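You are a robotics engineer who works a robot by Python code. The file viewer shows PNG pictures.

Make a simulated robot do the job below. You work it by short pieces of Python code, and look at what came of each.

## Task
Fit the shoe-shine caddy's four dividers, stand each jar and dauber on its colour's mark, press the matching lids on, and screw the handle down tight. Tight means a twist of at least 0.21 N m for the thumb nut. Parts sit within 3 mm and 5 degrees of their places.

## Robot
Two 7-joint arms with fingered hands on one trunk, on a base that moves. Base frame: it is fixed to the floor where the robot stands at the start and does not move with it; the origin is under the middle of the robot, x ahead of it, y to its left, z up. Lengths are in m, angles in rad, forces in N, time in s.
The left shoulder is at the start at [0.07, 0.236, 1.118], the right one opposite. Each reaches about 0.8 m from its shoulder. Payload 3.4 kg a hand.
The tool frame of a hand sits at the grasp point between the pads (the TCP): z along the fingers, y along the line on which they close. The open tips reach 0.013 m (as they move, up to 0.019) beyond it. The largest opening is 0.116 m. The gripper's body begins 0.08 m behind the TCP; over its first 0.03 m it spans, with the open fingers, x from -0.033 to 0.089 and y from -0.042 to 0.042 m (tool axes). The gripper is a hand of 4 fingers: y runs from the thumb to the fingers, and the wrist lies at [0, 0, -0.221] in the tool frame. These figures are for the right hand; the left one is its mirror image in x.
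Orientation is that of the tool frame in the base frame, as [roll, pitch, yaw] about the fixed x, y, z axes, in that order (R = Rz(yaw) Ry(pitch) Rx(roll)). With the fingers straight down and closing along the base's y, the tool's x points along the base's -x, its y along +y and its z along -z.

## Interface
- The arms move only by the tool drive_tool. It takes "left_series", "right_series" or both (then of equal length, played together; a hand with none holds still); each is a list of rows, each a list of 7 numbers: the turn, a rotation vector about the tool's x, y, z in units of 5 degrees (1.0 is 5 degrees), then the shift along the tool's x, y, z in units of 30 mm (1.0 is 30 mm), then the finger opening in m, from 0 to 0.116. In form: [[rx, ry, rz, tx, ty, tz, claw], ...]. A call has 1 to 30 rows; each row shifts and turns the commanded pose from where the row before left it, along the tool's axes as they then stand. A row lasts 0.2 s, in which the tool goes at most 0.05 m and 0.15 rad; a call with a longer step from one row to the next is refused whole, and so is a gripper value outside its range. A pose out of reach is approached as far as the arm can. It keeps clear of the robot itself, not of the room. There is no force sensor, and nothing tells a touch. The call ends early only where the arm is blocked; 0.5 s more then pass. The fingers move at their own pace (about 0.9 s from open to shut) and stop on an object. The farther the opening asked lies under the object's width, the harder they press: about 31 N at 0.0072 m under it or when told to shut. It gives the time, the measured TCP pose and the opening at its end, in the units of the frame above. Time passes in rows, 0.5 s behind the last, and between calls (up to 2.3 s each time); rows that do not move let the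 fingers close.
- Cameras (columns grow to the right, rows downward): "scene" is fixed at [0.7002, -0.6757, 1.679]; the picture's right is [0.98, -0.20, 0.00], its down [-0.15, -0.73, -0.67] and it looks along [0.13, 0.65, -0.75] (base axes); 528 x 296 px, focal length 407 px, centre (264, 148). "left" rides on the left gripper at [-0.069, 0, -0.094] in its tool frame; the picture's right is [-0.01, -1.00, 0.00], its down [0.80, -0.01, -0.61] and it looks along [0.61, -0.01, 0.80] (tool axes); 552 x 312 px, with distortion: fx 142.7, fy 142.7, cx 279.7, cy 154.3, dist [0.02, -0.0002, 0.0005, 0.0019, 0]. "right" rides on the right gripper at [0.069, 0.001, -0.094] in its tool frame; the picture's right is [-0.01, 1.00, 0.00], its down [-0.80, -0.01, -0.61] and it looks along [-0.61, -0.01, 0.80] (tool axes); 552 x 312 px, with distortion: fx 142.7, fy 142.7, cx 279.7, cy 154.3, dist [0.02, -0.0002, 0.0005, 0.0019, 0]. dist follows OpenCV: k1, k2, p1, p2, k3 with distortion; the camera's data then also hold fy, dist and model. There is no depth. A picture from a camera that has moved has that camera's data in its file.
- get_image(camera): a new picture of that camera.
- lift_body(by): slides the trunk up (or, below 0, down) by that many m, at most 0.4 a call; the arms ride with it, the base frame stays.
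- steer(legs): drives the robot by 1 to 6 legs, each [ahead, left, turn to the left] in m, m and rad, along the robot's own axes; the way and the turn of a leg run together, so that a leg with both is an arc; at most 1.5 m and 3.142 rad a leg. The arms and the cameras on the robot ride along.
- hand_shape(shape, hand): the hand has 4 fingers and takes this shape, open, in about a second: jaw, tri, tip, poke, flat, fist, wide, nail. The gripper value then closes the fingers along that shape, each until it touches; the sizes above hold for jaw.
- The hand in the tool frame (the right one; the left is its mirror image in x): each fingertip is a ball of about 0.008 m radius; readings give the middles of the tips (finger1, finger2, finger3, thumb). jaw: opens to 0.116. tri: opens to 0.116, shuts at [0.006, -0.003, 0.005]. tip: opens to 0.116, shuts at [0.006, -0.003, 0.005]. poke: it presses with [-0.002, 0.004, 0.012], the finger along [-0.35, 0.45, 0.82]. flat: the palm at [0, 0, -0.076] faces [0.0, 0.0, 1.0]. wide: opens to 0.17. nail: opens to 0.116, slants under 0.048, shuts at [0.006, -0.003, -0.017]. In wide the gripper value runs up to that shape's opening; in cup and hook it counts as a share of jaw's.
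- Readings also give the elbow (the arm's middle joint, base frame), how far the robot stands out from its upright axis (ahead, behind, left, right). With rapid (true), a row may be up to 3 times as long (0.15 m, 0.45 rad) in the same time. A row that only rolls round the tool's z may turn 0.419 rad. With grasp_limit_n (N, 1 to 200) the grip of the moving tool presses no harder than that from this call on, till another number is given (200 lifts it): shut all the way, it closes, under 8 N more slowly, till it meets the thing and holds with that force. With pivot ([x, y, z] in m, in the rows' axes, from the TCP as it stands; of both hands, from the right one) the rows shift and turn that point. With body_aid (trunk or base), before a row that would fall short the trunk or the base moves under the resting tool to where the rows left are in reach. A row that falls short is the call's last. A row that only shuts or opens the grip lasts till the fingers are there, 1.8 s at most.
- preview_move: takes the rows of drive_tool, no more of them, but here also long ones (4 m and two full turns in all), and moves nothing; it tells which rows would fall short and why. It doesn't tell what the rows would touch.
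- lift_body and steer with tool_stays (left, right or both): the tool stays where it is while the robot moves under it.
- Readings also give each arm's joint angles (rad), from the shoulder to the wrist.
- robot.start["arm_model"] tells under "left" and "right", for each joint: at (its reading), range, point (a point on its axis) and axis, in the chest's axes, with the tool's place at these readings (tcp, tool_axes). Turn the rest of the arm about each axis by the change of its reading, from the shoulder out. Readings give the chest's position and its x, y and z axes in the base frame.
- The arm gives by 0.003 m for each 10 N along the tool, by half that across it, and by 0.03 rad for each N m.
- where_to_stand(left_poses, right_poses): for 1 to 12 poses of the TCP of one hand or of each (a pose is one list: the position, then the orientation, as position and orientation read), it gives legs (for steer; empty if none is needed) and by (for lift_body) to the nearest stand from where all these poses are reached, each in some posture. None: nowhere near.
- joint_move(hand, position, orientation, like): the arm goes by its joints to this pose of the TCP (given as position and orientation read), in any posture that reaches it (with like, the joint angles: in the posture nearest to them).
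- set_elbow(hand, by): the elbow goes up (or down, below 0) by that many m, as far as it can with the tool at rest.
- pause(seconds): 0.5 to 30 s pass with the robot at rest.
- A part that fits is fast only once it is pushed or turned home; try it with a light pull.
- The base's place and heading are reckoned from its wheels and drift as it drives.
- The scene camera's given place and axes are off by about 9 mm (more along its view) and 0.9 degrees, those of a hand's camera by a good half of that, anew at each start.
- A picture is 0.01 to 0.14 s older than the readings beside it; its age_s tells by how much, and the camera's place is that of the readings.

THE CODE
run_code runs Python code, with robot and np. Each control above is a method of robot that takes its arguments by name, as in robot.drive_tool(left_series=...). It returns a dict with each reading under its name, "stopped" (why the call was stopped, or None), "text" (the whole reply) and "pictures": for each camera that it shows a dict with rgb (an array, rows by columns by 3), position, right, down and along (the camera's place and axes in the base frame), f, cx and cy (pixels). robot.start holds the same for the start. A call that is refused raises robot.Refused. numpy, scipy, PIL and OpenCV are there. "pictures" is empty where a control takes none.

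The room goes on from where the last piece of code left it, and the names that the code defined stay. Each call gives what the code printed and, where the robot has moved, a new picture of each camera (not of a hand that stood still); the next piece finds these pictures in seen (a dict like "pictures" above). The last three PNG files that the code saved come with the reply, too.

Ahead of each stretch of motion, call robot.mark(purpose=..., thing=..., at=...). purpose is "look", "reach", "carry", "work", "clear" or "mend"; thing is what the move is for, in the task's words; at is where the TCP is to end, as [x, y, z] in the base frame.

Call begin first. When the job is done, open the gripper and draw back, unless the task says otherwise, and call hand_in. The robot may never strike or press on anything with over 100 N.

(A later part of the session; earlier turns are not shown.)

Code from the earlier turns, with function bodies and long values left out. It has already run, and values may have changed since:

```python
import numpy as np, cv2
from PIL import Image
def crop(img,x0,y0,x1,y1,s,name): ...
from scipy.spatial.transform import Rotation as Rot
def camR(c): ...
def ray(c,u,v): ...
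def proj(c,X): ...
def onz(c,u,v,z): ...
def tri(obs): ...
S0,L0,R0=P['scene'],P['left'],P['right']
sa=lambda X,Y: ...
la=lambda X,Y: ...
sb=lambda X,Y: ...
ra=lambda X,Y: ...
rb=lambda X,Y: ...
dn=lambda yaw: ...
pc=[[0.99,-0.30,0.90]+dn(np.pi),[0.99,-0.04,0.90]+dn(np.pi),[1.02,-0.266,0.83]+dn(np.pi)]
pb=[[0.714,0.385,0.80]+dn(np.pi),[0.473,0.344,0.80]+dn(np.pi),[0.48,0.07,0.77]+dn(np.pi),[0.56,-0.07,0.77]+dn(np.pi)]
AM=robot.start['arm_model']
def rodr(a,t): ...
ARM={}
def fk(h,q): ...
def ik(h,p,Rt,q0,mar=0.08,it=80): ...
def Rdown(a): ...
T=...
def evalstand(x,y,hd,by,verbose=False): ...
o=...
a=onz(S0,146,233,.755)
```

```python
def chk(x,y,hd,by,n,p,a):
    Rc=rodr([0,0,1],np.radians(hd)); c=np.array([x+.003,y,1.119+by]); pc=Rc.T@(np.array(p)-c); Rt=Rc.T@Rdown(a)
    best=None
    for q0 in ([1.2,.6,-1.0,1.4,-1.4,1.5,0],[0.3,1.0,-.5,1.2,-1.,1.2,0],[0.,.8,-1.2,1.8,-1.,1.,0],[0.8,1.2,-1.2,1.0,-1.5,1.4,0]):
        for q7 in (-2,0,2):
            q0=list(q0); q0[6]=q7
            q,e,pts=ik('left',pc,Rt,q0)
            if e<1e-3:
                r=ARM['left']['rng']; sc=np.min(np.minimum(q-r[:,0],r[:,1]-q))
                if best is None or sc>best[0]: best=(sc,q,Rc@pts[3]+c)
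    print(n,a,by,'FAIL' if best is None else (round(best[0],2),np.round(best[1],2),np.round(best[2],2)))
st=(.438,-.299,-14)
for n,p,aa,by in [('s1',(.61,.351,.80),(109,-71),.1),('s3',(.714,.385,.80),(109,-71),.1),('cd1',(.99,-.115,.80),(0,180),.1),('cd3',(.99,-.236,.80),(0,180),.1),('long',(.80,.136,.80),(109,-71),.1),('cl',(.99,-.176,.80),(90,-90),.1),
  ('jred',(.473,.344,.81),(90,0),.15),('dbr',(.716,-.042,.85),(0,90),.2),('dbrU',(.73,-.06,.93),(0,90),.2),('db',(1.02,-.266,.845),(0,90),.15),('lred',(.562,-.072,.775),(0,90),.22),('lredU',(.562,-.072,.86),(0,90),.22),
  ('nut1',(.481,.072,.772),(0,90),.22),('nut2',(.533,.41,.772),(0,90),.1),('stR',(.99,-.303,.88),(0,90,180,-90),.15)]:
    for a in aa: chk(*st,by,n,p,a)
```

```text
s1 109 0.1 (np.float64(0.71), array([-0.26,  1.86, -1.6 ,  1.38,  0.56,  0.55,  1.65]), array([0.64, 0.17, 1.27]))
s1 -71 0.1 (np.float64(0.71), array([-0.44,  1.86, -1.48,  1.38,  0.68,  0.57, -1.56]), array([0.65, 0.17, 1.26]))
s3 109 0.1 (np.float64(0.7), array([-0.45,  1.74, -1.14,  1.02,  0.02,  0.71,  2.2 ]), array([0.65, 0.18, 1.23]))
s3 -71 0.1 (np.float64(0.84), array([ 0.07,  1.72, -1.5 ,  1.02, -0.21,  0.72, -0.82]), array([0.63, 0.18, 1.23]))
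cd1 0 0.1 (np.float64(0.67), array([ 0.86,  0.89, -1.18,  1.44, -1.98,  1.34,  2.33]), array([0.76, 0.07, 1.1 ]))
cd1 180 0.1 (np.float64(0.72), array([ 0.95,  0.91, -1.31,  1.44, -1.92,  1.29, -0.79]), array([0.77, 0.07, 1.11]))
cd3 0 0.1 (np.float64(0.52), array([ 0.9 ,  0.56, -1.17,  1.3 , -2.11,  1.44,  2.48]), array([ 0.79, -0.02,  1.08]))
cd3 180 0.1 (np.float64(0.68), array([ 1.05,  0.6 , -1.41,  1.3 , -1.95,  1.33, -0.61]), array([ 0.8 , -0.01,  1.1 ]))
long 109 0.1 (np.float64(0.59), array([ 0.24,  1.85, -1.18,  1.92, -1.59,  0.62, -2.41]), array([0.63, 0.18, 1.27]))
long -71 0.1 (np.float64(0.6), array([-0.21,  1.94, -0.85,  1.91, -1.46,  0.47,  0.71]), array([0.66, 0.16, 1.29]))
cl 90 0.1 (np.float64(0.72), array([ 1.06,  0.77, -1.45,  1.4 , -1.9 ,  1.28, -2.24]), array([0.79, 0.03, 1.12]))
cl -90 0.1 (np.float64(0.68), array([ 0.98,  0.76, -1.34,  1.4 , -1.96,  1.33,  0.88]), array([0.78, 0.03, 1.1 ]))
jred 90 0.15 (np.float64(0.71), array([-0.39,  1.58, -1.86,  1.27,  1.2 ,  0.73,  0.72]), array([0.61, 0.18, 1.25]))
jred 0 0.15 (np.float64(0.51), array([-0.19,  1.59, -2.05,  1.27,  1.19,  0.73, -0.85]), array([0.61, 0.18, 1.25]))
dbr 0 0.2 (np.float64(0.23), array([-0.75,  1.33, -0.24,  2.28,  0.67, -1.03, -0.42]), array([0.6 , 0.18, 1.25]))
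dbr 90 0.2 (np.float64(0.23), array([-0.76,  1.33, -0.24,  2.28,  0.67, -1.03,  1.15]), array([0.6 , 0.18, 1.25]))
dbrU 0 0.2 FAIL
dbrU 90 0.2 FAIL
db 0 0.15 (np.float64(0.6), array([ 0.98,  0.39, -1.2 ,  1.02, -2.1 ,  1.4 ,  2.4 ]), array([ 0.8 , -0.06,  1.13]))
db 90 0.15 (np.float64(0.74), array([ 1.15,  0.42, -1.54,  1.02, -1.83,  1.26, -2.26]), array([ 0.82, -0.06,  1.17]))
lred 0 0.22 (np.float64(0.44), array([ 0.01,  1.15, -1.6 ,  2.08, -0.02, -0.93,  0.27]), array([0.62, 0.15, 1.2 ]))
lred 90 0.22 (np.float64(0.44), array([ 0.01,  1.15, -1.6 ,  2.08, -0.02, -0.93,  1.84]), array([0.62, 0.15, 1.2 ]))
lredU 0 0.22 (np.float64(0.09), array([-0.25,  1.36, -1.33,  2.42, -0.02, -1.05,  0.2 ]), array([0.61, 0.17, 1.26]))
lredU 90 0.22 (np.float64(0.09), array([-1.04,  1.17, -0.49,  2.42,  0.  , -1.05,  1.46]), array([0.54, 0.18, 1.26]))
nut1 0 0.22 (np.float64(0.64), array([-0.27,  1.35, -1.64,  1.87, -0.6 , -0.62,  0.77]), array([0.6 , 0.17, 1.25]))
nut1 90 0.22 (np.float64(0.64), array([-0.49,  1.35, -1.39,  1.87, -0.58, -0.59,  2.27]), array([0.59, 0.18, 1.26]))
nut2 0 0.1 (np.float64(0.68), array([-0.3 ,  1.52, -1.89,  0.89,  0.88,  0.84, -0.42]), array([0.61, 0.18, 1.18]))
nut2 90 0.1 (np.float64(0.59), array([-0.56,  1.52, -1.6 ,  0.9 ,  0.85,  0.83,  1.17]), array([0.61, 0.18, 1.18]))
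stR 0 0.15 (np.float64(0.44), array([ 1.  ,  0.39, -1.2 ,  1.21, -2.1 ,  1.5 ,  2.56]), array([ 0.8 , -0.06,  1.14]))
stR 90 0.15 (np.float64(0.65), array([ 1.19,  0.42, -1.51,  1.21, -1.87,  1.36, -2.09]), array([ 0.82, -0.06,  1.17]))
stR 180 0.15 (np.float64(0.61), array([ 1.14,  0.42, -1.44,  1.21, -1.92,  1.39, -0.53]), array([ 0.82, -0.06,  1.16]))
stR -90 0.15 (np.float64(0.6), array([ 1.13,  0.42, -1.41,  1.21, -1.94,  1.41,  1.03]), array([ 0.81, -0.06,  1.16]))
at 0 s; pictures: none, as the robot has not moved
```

```python
LOG=[]
def show(r,h='left'):
    print('t',r.get('time'),'stopped',r['stopped'])
    for k in (h+'_position',h+'_orientation',h+'_gripper_width',h+'_joint angles',h+'_elbow','robot x, y, heading','chest position'):
        if k in r: print('  ',k,r[k])
th=np.radians(-14); V=np.array([[np.sin(th),-(1-np.cos(th))],[1-np.cos(th),np.sin(th)]])/th
al=np.linalg.solve(V,[.438,-.299]); print(al)
robot.mark(purpose='reach',thing='first short divider (drive to the table)',at=[0.935,-0.298,1.16])
r=robot.lift_body(by=0.08); show(r)
r=robot.steer(legs=[[float(al[0]),float(al[1]),float(th)]]); show(r); show(r,'right'); last=r
print(r['text'])
```

```text
[ 0.4723 -0.244 ]
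t 1.7 stopped None
   left_position [0.4831, 0.1221, 1.1593]
   left_orientation [3.139, -0.002, -3.141]
   left_gripper_width 0.116
   left_joint angles [1.74, 0.499, -1.216, 1.487, -1.447, 2.014, -0.529]
   left_elbow [0.3181, 0.3423, 1.2499]
   robot x, y, heading [0.0014, 0.0016, -0.001]
   chest position [0.0034, -0.0014, 1.1973]
t 5.5 stopped None
   left_position [0.9497, -0.3044, 1.1601]
   left_orientation [3.14, -0.005, 2.895]
   left_gripper_width 0.116
   left_joint angles [1.74, 0.499, -1.216, 1.489, -1.445, 2.014, -0.527]
   left_elbow [0.846, -0.048, 1.25]
   robot x, y, heading [0.4536, -0.3036, -0.241]
   chest position [0.456, -0.3068, 1.1966]
t 5.5 stopped None
   right_position [0.7878, -0.653, 1.1086]
   right_orientation [3.141, -0.005, 2.895]
   right_gripper_width 0.116
   right_joint angles [1.477, 1.059, -1.023, 1.997, -1.412, 2.011, 2.531]
   right_elbow [0.5591, -0.8075, 1.1982]
   robot x, y, heading [0.4536, -0.3036, -0.241]
   chest position [0.456, -0.3068, 1.1966]
time: 5.5
left_position: [0.9497, -0.3044, 1.1601]
left_orientation: [3.14, -0.005, 2.895]
left_gripper_width: 0.116
left_shape: jaw
left_fingertips: [[-0.0199, 0.0657, 0.0047], [0.0196, 0.0665, 0.0054], [0.0186, -0.0665, 0.0047], [-0.019, -0.0661, 0.0047]]
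left_joint angles: [1.74, 0.499, -1.216, 1.489, -1.445, 2.014, -0.527]
left_elbow: [0.846, -0.048, 1.25]
right_position: [0.7878, -0.653, 1.1086]
right_orientation: [3.141, -0.005, 2.895]
right_gripper_width: 0.116
right_shape: jaw
right_fingertips: [[0.0189, 0.0661, 0.0047], [-0.019, 0.0663, 0.0053], [-0.0191, -0.066, 0.005], [0.0182, -0.0662, 0.0051]]
right_joint angles: [1.477, 1.059, -1.023, 1.997, -1.412, 2.011, 2.531]
right_elbow: [0.5591, -0.8075, 1.1982]
trunk travel left (down, up): [-0.704, 0.236]
robot x, y, heading: [0.4536, -0.3036, -0.241]
stands out: [0.579, 0.263, 0.416, 0.537]
chest position: [0.456, -0.3068, 1.1966]
chest axes: [[0.97, -0.2431, -0.0036], [0.2431, 0.97, 0.0009], [0.0032, -0.0018, 1.0]]
at 6 s; pictures: scene, right, left
```

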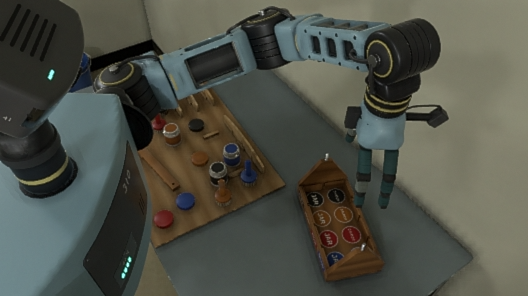

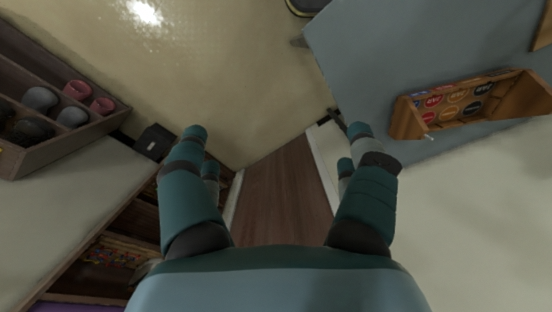

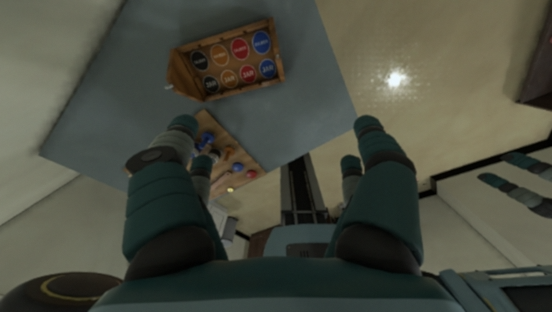

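```python
from scipy.spatial.transform import Slerp
import pickle
def pose(r,h='left'):
    return np.array(r[h+'_position'],float),Rot.from_euler('xyz',r[h+'_orientation']).as_matrix()
def yawof(R): return np.degrees(np.arctan2(R[1,0],R[0,0]))%360
def tiltof(R): return np.degrees(R[:2,2])   # where the fingers lean, deg, base x/y
def plan(p0,R0_,wps,v=0.04,w=0.12,blend=0.04,ease=True):
    # wps: list of (pos,R); returns list of poses, one per row
    Ps=[np.array(p0,float)]+[np.array(x[0],float) for x in wps]; Rs=[R0_]+[x[1] for x in wps]
    n=len(Ps); seg=[np.linalg.norm(Ps[i+1]-Ps[i]) for i in range(n-1)]
    sl=Slerp(np.arange(n),Rot.from_matrix(np.array(Rs)))
    U=np.linspace(0,n-1,200*(n-1)+1); X=np.array([np.interp(U,np.arange(n),np.array(Ps)[:,k]) for k in range(3)]).T
    for i in range(1,n-1):
        if min(seg[i-1],seg[i])<1e-6: continue
        b=min(blend,seg[i-1]/2,seg[i]/2); ua=i-b/seg[i-1]; ub=i+b/seg[i]
        A=Ps[i]+(Ps[i-1]-Ps[i])*b/seg[i-1]; B=Ps[i]+(Ps[i+1]-Ps[i])*b/seg[i]
        m=(U>ua)&(U<ub); s=np.interp(U[m],[ua,i,ub],[0,.5,1])[:,None]; X[m]=(1-s)**2*A+2*s*(1-s)*Ps[i]+s*s*B
    RR=sl(U); dl=np.linalg.norm(np.diff(X,axis=0),axis=1)/v; da=(RR[:-1].inv()*RR[1:]).magnitude()/w
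    c=np.r_[0,np.cumsum(np.maximum(np.maximum(dl,da),1e-9))]; tot=c[-1]
    N=max(1,int(np.ceil(tot-1e-6)))
    if ease and tot>1.5:
        N=int(np.ceil(tot+1.2)); wt=np.ones(N); wt[0]=.5; wt[-1]=.35
        if N>3: wt[-2]=.75
        while wt.sum()<tot: wt=np.insert(wt,1,1.)
    else: wt=np.ones(N)
    s=np.cumsum(wt)/wt.sum()*tot; u=np.interp(s,c,U); u[-1]=n-1
    return [(np.array([np.interp(ui,U,X[:,k]) for k in range(3)]),sl(ui).as_matrix()) for ui in u]
def torows(p,R,poses,op):
    rows=[]
    for i,(pn,Rn) in enumerate(poses):
        rv=Rot.from_matrix(R.T@Rn).as_rotvec()/np.radians(5); t=R.T@(pn-p)/0.03
        o=op[min(i,len(op)-1)] if isinstance(op,(list,tuple,np.ndarray)) else op
        rows.append([float(a) for a in np.r_[rv,t,o]]); p,R=pn,Rn
    return rows
SH={}
def keep(name,r):
    global last
    last=r
    for c,d in r.get('pictures',{}).items():
        d=dict(d); d['rgb']=np.array(d['rgb']); d['read']={k:v for k,v in r.items() if k not in('pictures','text')}
        SH[name+':'+c]=d
def brief(r,h='left'):
    p,R=pose(r,h); print('t',r['time'],'stop',r['stopped'],'p',p,'yaw %.2f'%yawof(R),'lean',np.round(tiltof(R),2),'w',r[h+'_gripper_width'],'q',r[h+'_joint angles'],'elb',r[h+'_elbow'],'chest',r['chest position'])
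def mk(wps,op,h='left',**kw):
    p,R=pose(last,h); return torows(p,R,plan(p,R,wps,**kw),op)
def drive(rows,name,h='left',**kw):
    assert len(rows)<=30,len(rows)
    r=robot.drive_tool(**{h+'_series':rows},**kw); keep(name,r); brief(r,h); return r
def prev(rows,h='left'):
    r=robot.preview_move(**{h+'_series':rows}); print('preview:',r['text']); return r
def snap(name,cam='left'):
    r=robot.get_image(camera=cam)
    for c,d in r['pictures'].items():
        d=dict(d); d['rgb']=np.array(d['rgb']); d['read']={k:v for k,v in last.items() if k not in('pictures','text')}; SH[name+':'+c]=d
    return r
for c,d in seen.items():
    d=dict(d); d['read']={k:v for k,v in last.items() if k not in('pictures','text')}; SH['a0:'+c]=d
rows=mk([((0.985,-0.175,0.95),Rdown(186))],0.116)
prev(rows)
robot.mark(purpose='reach',thing='first short divider',at=[0.985,-0.175,0.95])
r=drive(rows,'a1'); print(r['pictures'].keys())
```

```text
preview: every row is in reach
left fingertips at the last pose, as now bent (base frame): [[0.997, -0.106, 0.946], [0.959, -0.11, 0.946], [0.973, -0.241, 0.946], [1.011, -0.237, 0.946]]
t 8.4 stop None p [ 0.9864 -0.1743  0.9487] yaw 185.82 lean [-0.1  -0.16] w 0.116 q [1.529, 0.979, -1.588, 1.747, -1.6, 1.518, -0.456] elb [0.7979, 0.0703, 1.1843] chest [0.4555, -0.3058, 1.1967]
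dict_keys([])
at 8 s; pictures: scene, left
```

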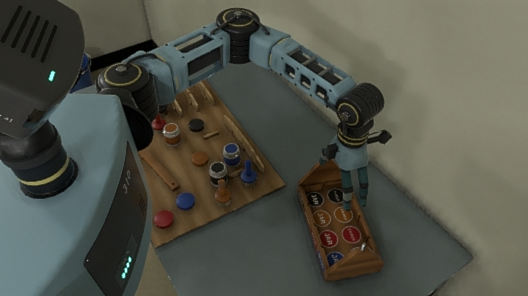

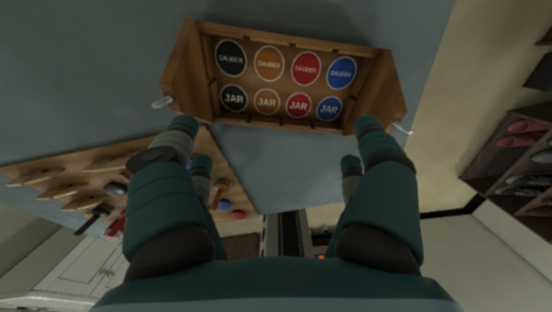

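```python
def store(name):
    for c,d in seen.items():
        d=dict(d); d['rgb']=np.array(d['rgb']); d['read']={k:v for k,v in last.items() if k not in('pictures','text')}; SH[name+':'+c]=d
store('a1')
def zoom(key,x0,y0,x1,y1,s,name,gain=1.0,marks=None,lines=None):
    img=SH[key]['rgb'] if isinstance(key,str) else key
    a=np.asarray(img)[y0:y1,x0:x1].astype(np.float32)
    a=cv2.resize(a,None,fx=s,fy=s,interpolation=cv2.INTER_CUBIC)
    a=np.clip(255*(np.clip(a,0,255)/255)**(1/gain),0,255).astype(np.uint8).copy()
    if marks is not None:
        for u,v in marks: cv2.drawMarker(a,(int(round((u-x0)*s-.5)),int(round((v-y0)*s-.5))),(0,255,0),cv2.MARKER_CROSS,9,1)
    if lines is not None:
        for L in lines:
            q=np.round(((np.array(L)-[x0,y0])*s-.5)*16).astype(np.int32); cv2.polylines(a,[q],False,(0,255,255),1,cv2.LINE_AA,4)
    Image.fromarray(a).save(name); return a
zoom('a1:left',145,10,425,150,6,'a.png',1.4)
zoom('a0:left',150,5,300,110,9,'b.png',1.4)
zoom('a0:right',380,55,552,150,8,'c.png',1.4)
c=SH['a1:left']; print({k:v for k,v in c.items() if k not in('rgb','read')}); print(c['read'])
p,R=pose(c['read']); print(R.T@(c['position']-p),R.T@camR(c))
c=SH['a0:left']; p,R=pose(c['read']); print(R.T@(c['position']-p),R.T@camR(c))
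p,R=pose(robot.start); print(R.T@(L0['position']-p),R.T@camR(L0))
```

```text
{'position': array([ 1.0568, -0.1657,  1.0442]), 'right': array([ 0.1098, -0.994 ,  0.0027]), 'down': array([-0.7889, -0.0856,  0.6086]), 'along': array([-0.6047, -0.0689, -0.7935]), 'f': 142.7, 'cx': 279.7, 'cy': 154.3, 'fy': 142.7, 'dist': array([ 0.02  , -0.0002,  0.0005,  0.0019,  0.    ]), 'model': 'radial', 'age_s': 0.044}
{'stopped': None, 'time': 8.4, 'left_position': [0.9864, -0.1743, 0.9487], 'left_orientation': [-3.139, -0.002, -3.04], 'left_gripper_width': 0.116, 'left_shape': 'jaw', 'left_fingertips': [[-0.0199, 0.0657, 0.0047], [0.0196, 0.0665, 0.0054], [0.0186, -0.0665, 0.0047], [-0.019, -0.0661, 0.0047]], 'left_joint angles': [1.529, 0.979, -1.588, 1.747, -1.6, 1.518, -0.456], 'left_elbow': [0.7979, 0.0703, 1.1843], 'right_position': [0.7862, -0.6517, 1.1083], 'right_orientation': [3.141, -0.003, 2.895], 'right_gripper_width': 0.116, 'right_shape': 'jaw', 'right_fingertips': [[0.0189, 0.0661, 0.0047], [-0.019, 0.0663, 0.0053], [-0.0191, -0.066, 0.005], [0.0182, -0.0662, 0.0051]], 'right_joint angles': [1.482, 1.058, -1.021, 1.993, -1.408, 2.016, 2.531], 'right_elbow': [0.5601, -0.8081, 1.1939], "left joints allow a turn about the tool's z of": [2.443, -3.316], 'trunk travel left (down, up)': [-0.704, 0.236], 'robot x, y, heading': [0.4536, -0.3036, -0.241], 'stands out': [0.58, 0.263, 0.512, 0.536], 'chest position': [0.4555, -0.3058, 1.1967], 'chest axes': [[0.97, -0.243, -0.0027], [0.243, 0.97, 0.0], [0.0026, -0.0007, 1.0]]}
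[-0.0707  0.0012 -0.0956] [[-0.0084  0.7947  0.607 ]
 [-1.     -0.0067 -0.0052]
 [-0.0001 -0.607   0.7947]]
[-0.07    0.0023 -0.0948] [[-0.0105  0.796   0.6052]
 [-0.9999 -0.0091 -0.0055]
 [ 0.0011 -0.6052  0.796 ]]
[-0.0694  0.0017 -0.0942] [[-0.0086  0.7956  0.6057]
 [-1.     -0.0069 -0.0052]
 [ 0.0001 -0.6058  0.7957]]
at 8 s; pictures: a.png, b.png, c.png
```

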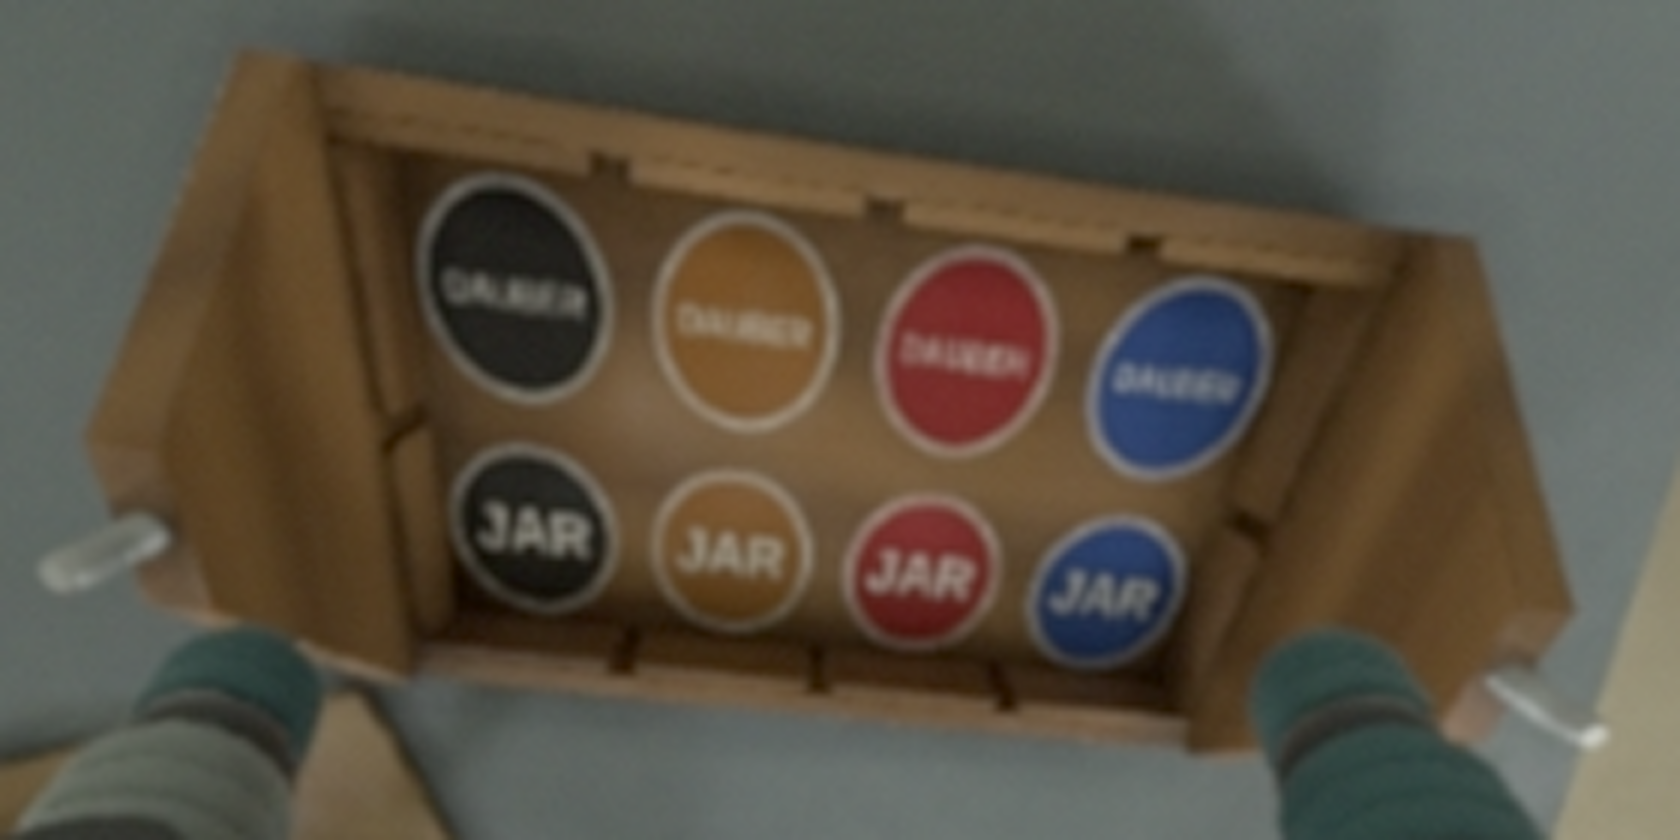

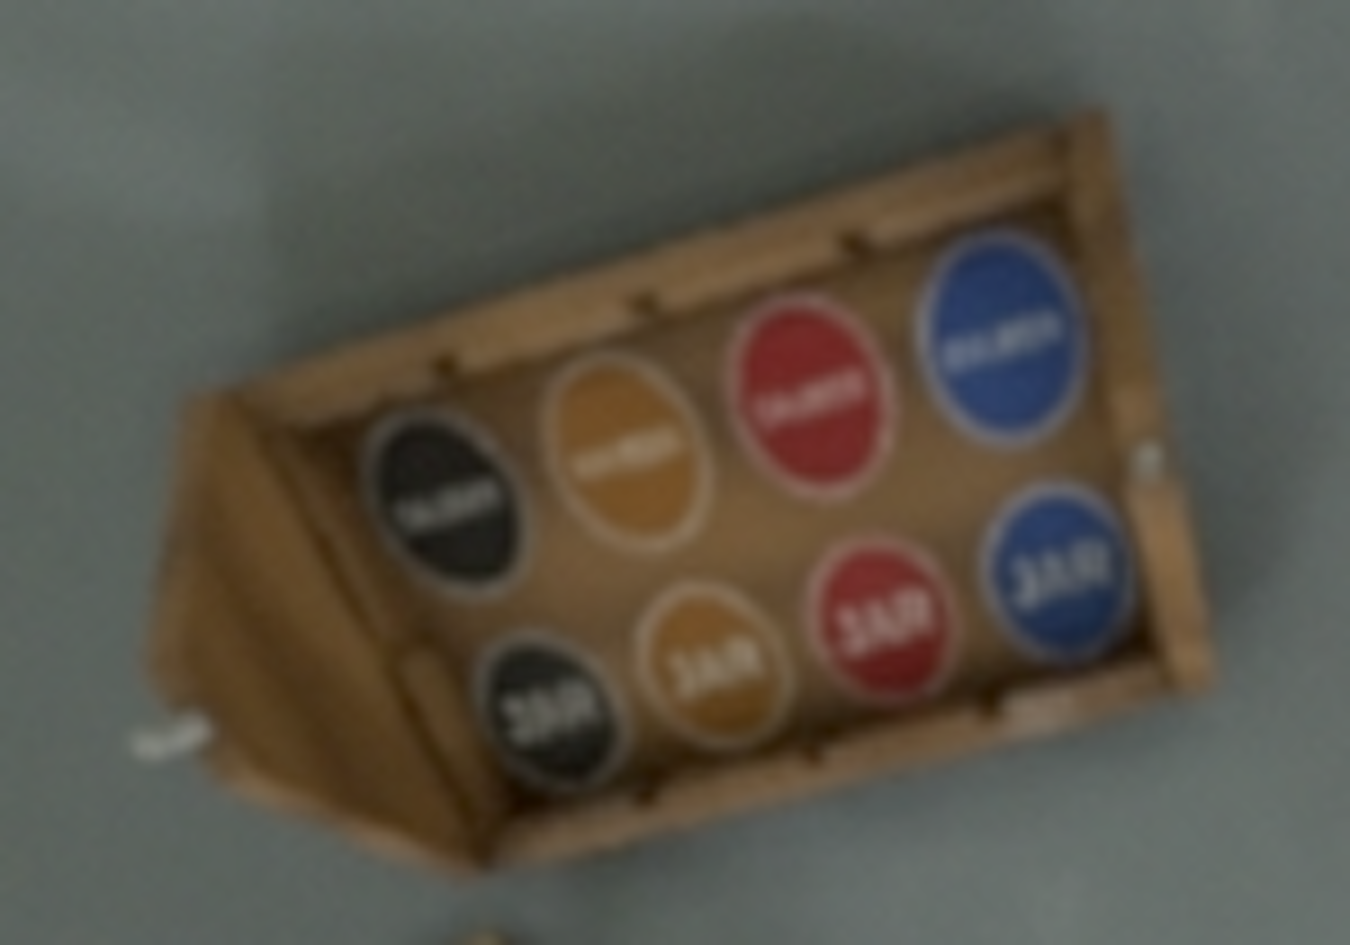

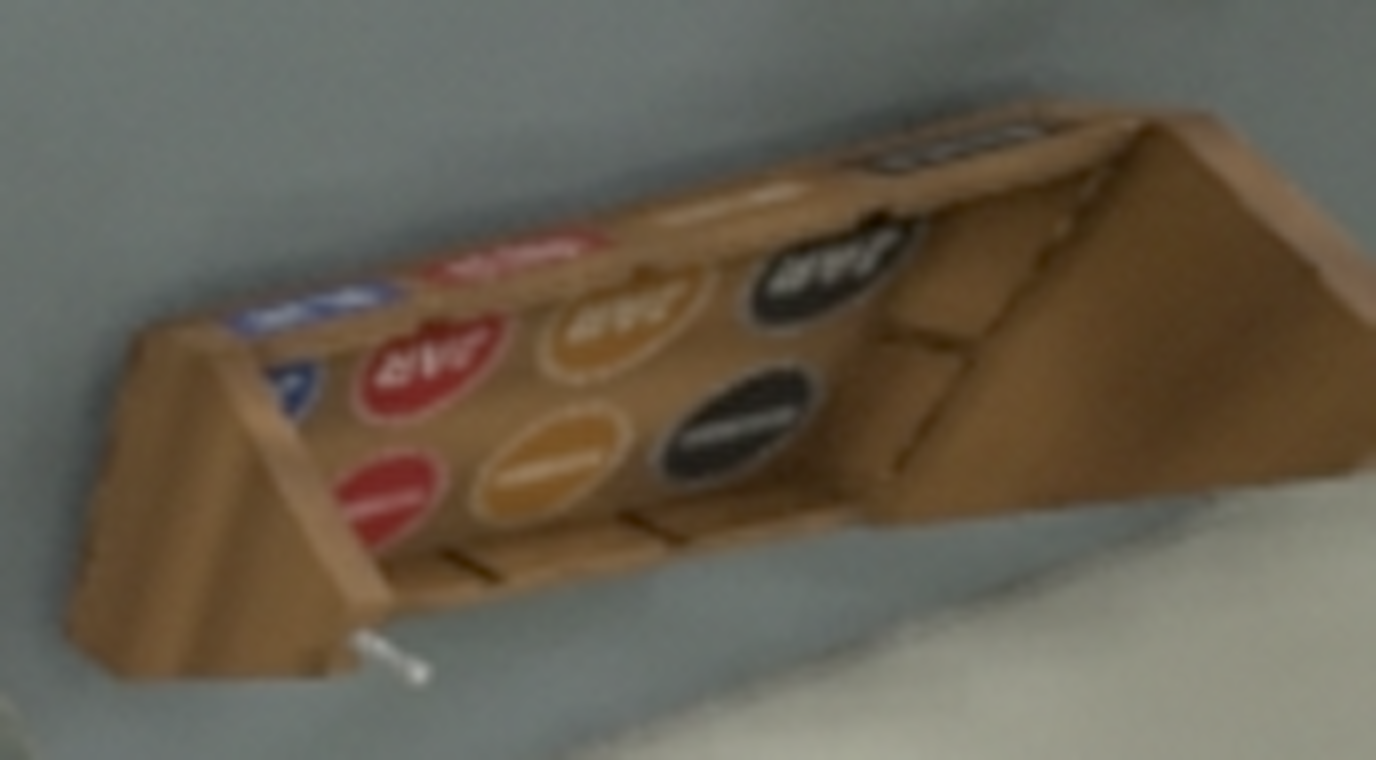

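```python
r=robot.get_image(camera='left'); print(r.keys()); print(r['text'])
c=r['pictures']['left']; print({k:v for k,v in c.items() if k!='rgb'})
print(np.abs(np.array(c['rgb']).astype(int)-SH['a1:left']['rgb']).mean())
def fkbase(rd,h='left'):
    p,R,_,_=fk(h,rd[h+'_joint angles']); C=Rot.from_matrix(np.array(rd['chest axes']).T).as_matrix()
    return C@p+rd['chest position'],C@R
for rd in (robot.start,SH['a0:left']['read'],SH['a1:left']['read']):
    p,R=fkbase(rd); print(p,rd['left_position'],yawof(R),yawof(pose(rd)[1]))
```

```text
dict_keys(['stopped', 'text', 'taken', 'pictures'])
taken
{'position': array([ 1.0568, -0.1657,  1.0442]), 'right': array([ 0.1098, -0.994 ,  0.0027]), 'down': array([-0.7889, -0.0856,  0.6086]), 'along': array([-0.6047, -0.0689, -0.7935]), 'f': 142.7, 'cx': 279.7, 'cy': 154.3, 'fy': 142.7, 'dist': array([ 0.02  , -0.0002,  0.0005,  0.0019,  0.    ]), 'model': 'radial', 'age_s': 0.044}
7.686464526817788
[0.4795 0.1223 1.0833] [0.482, 0.1212, 1.081] 180.02644130842938 180.03395654940843
[ 0.9473 -0.3037  1.1608] [0.9497, -0.3044, 1.1601] 165.83434257125884 165.87128169037334
[ 0.9845 -0.1744  0.9523] [0.9864, -0.1743, 0.9487] 185.75074385697715 185.82083028022973
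at 8 s; pictures: none, as the robot has not moved
```

```python
def avg(name,cam='left',n=8):
    acc=[];
    for i in range(n):
        d=robot.get_image(camera=cam)['pictures'][cam]; acc.append(np.array(d['rgb'],np.float32))
    d=dict(d); d['rgb']=np.mean(acc,0); d['read']={k:v for k,v in last.items() if k not in('pictures','text')}; SH[name+':'+cam]=d
    return acc
acc=avg('a1','left',10); print([round(float(a.mean()),1) for a in acc])
avg('a1','scene',10); avg('a1','right',10)
zoom('a1:left',145,10,425,150,6,'a.png',1.4)
rows=mk([((0.86,0.06,0.95),Rdown(240))],0.116)
prev(rows)
robot.mark(purpose='reach',thing='first short divider',at=[0.86,0.06,0.95])
r=drive(rows,'a2'); avg('a2'); avg('a2','scene')
zoom('a2:left',0,0,552,260,3,'b.png',1.3)
```

```text
[62.0, 64.0, 66.5, 57.8, 61.7, 55.8, 61.9, 61.3, 62.0, 65.1]
preview: every row is in reach
left fingertips at the last pose, as now bent (base frame): [[0.809, 0.109, 0.947], [0.79, 0.076, 0.947], [0.905, 0.011, 0.947], [0.924, 0.044, 0.947]]
t 10.8 stop None p [0.8591 0.0611 0.9546] yaw 240.08 lean [0.53 0.16] w 0.116 q [1.459, 1.923, -1.545, 2.185, -1.59, 1.475, -0.012] elb [0.576, 0.1848, 1.2054] chest [0.4546, -0.304, 1.1953]
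at 11 s; pictures: scene, left, a.png, b.png
```

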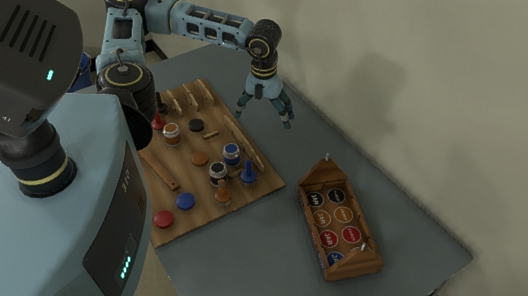

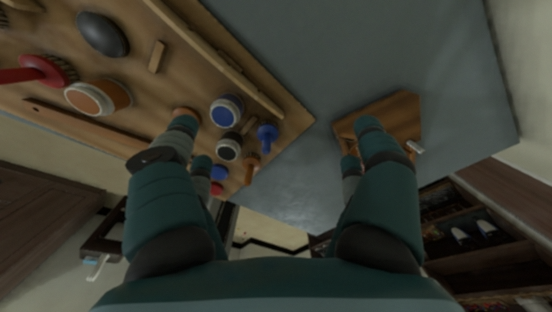

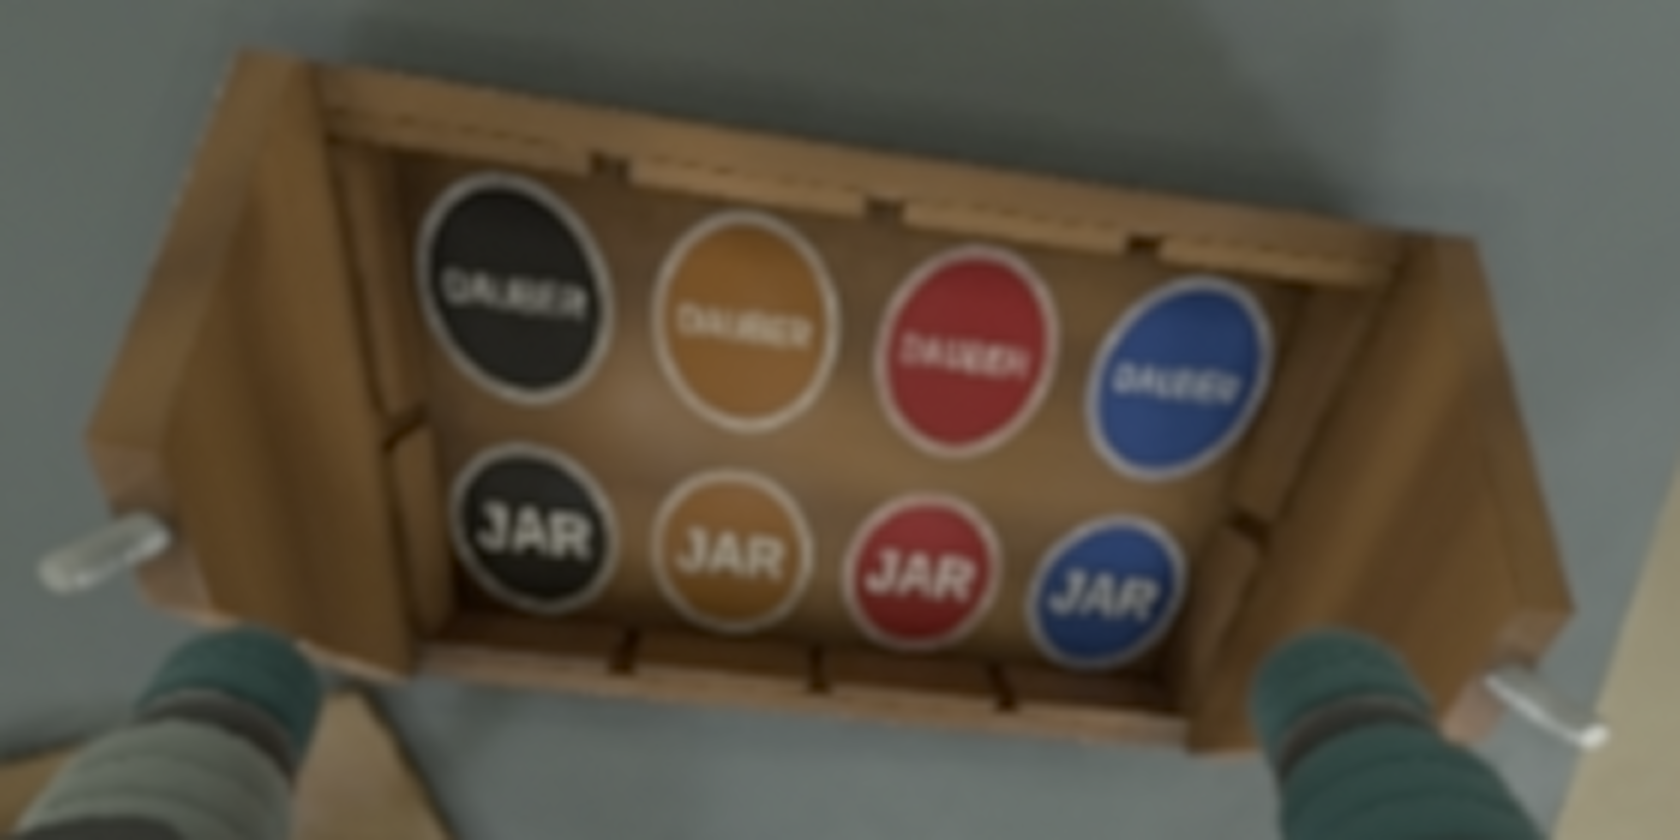

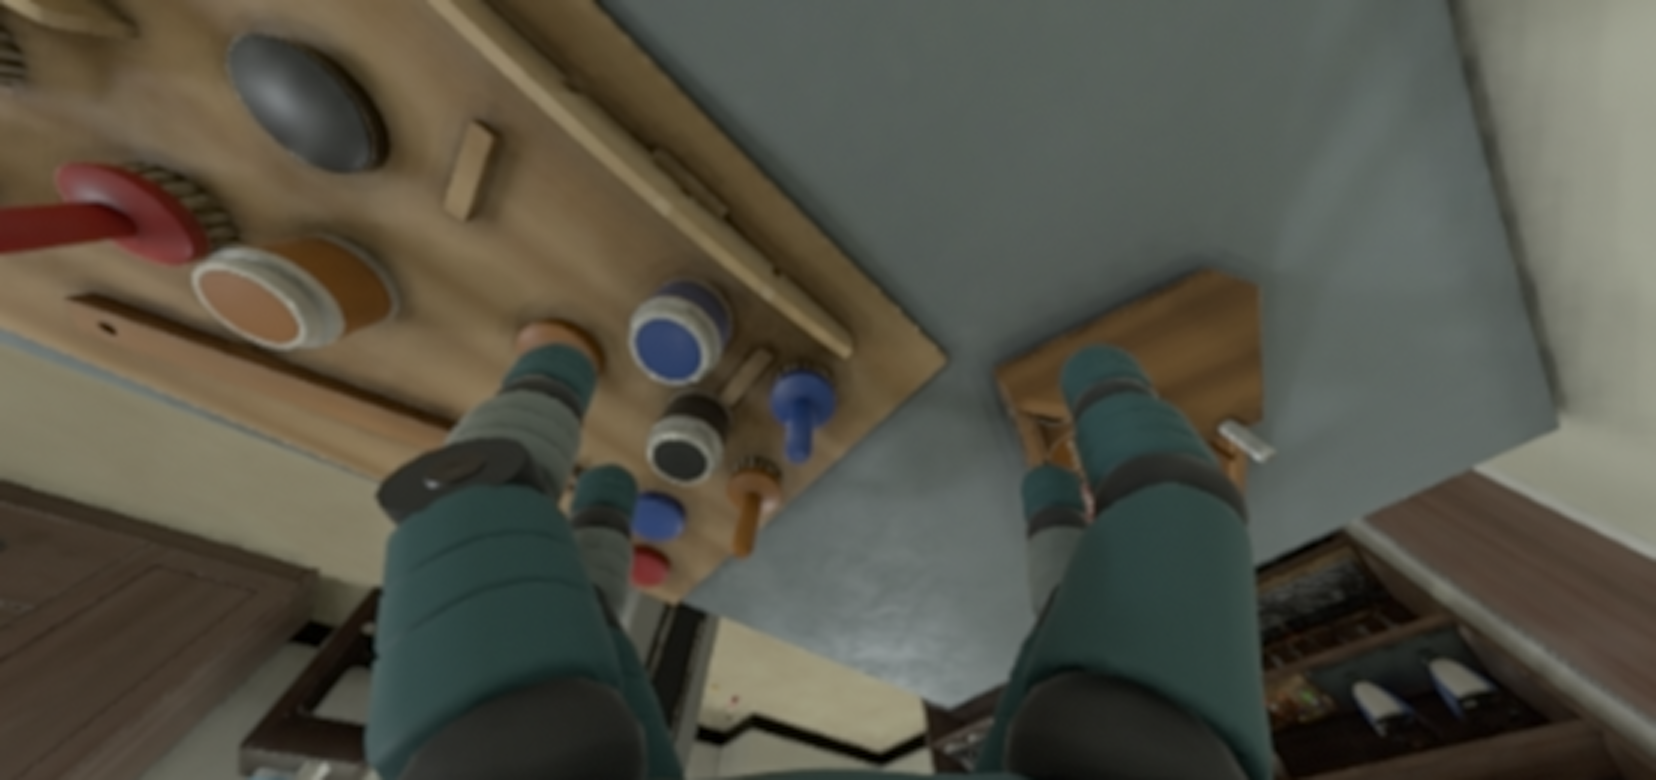

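```python
def camrel(key,h='left'):
    c=SH[key]; p,R=pose(c['read'],h); return R.T@(c['position']-p), Rot.from_matrix(R.T@camR(c)).as_rotvec()
for k in ('a0:left','a1:left','a2:left'): print(k,*camrel(k))
rows=mk([((0.80,0.24,0.94),Rdown(270)),((0.714,0.385,0.90),Rdown(289.4))],0.116,blend=0.08)
prev(rows)
robot.mark(purpose='reach',thing='first short divider',at=[0.714,0.385,0.90])
r=drive(rows,'a3'); avg('a3'); avg('a3','scene'); print(camrel('a3:left'))
zoom('a3:left',0,0,552,260,3,'b.png',1.3)
```

```text
a0:left [-0.07    0.0023 -0.0948] [-0.5078  0.5115 -1.5206]
a1:left [-0.0707  0.0012 -0.0956] [-0.509   0.5134 -1.5178]
a2:left [-0.07    0.0003 -0.0948] [-0.5101  0.5146 -1.5185]
preview: every row is in reach
left fingertips at the last pose, as now bent (base frame): [[0.642, 0.379, 0.893], [0.655, 0.343, 0.893], [0.779, 0.388, 0.892], [0.767, 0.423, 0.892]]
t 13.6 stop None p [0.7093 0.3866 0.8975] yaw 289.47 lean [-0.48 -0.29] w 0.116 q [1.571, 2.187, -1.834, 1.248, -1.487, 1.33, -0.367] elb [0.5056, 0.1746, 1.1926] chest [0.4531, -0.3029, 1.2005]
(array([-0.0673, -0.0016, -0.0956]), array([-0.5091,  0.5119, -1.5175]))
at 14 s; pictures: scene, left, b.png
```

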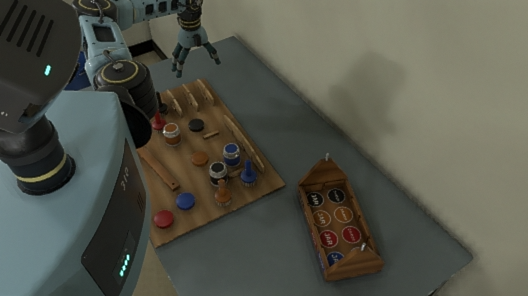

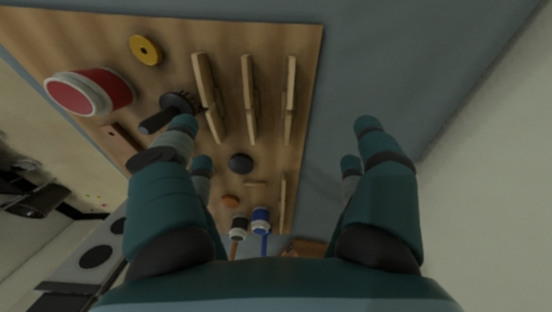

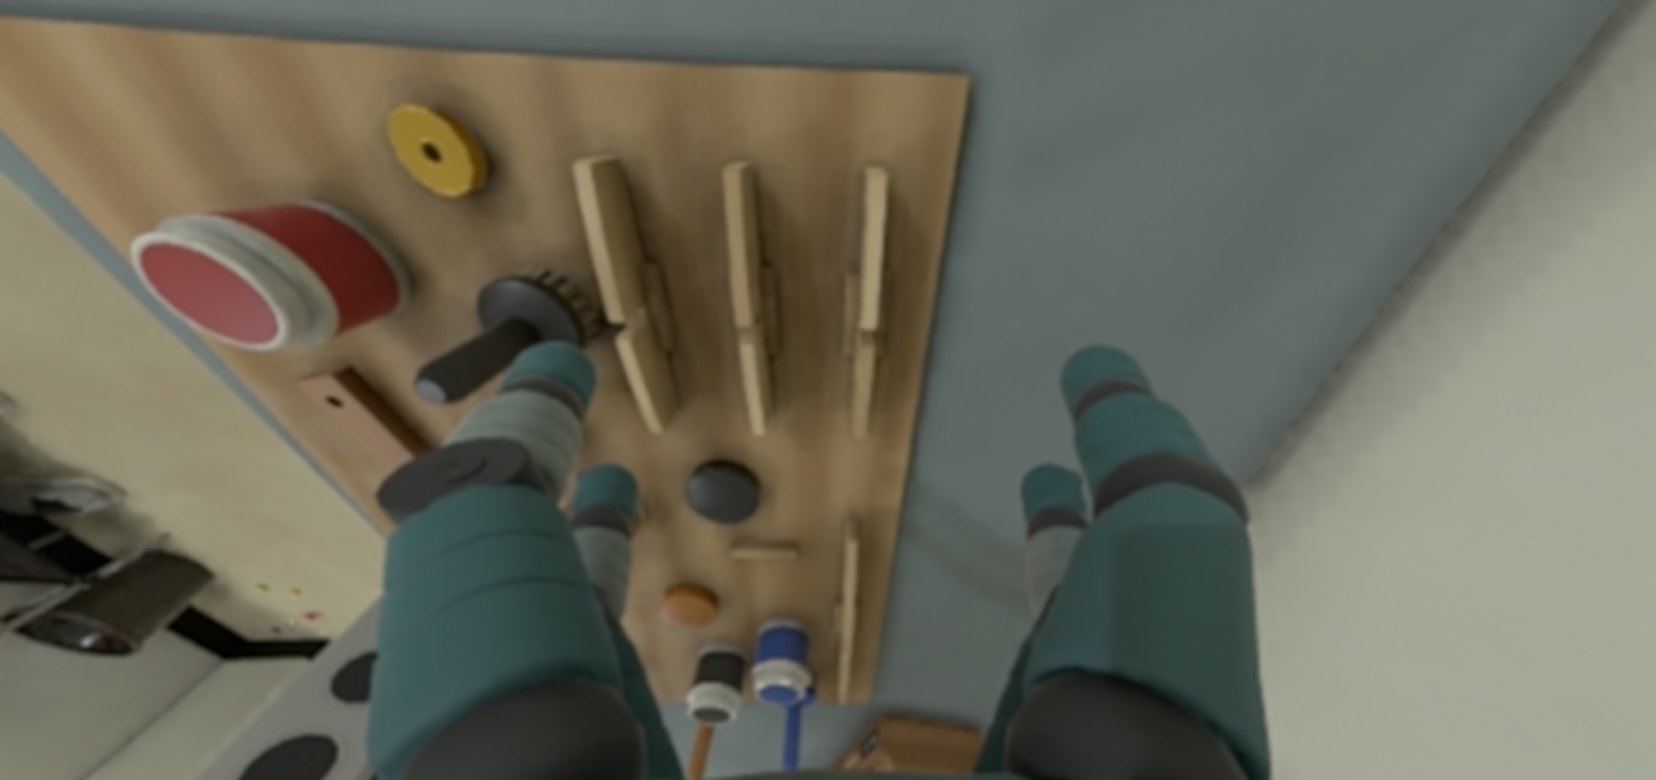

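```python
r=robot.pause(seconds=0.5); brief(r); last=r
c=robot.get_image(camera='left')['pictures']['left']; p,R=pose(r); print(c['position'],SH['a3:left']['position'],R.T@(c['position']-p),Rot.from_matrix(R.T@camR(c)).as_rotvec())
print(r['text'])
zoom('a3:left',170,30,330,160,10,'b.png',1.3)
```

```text
t 14.1 stop None p [0.7093 0.3866 0.8976] yaw 289.24 lean [-0.57 -0.2 ] w 0.116 q [1.571, 2.187, -1.833, 1.25, -1.491, 1.328, -0.363] elb [0.5031, 0.1742, 1.1935] chest [0.453, -0.3029, 1.2004]
[0.6882 0.4508 0.9934] [0.6892 0.4511 0.9929] [-0.0676 -0.0002 -0.0958] [-0.5069  0.5127 -1.5212]
time: 14.1
left_position: [0.7093, 0.3866, 0.8976]
left_orientation: [3.131, 0.0, -1.235]
left_gripper_width: 0.116
left_shape: jaw
left_fingertips: [[-0.0199, 0.0657, 0.0047], [0.0196, 0.0665, 0.0054], [0.0186, -0.0665, 0.0047], [-0.019, -0.0661, 0.0047]]
left_joint angles: [1.571, 2.187, -1.833, 1.25, -1.491, 1.328, -0.363]
left_elbow: [0.5031, 0.1742, 1.1935]
right_position: [0.7874, -0.6505, 1.109]
right_orientation: [-3.141, -0.003, 2.895]
right_gripper_width: 0.116
right_shape: jaw
right_fingertips: [[0.0189, 0.0661, 0.0047], [-0.019, 0.0663, 0.0053], [-0.0191, -0.066, 0.005], [0.0182, -0.0662, 0.0051]]
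right_joint angles: [1.471, 1.058, -1.028, 1.991, -1.419, 2.005, 2.525]
right_elbow: [0.5563, -0.8087, 1.1993]
trunk travel left (down, up): [-0.704, 0.236]
robot x, y, heading: [0.4536, -0.3036, -0.241]
stands out: [0.458, 0.263, 0.817, 0.535]
chest position: [0.453, -0.3029, 1.2004]
chest axes: [[0.97, -0.243, -0.001], [0.243, 0.97, -0.0011], [0.0012, 0.0008, 1.0]]
at 14 s; pictures: scene, b.png
```

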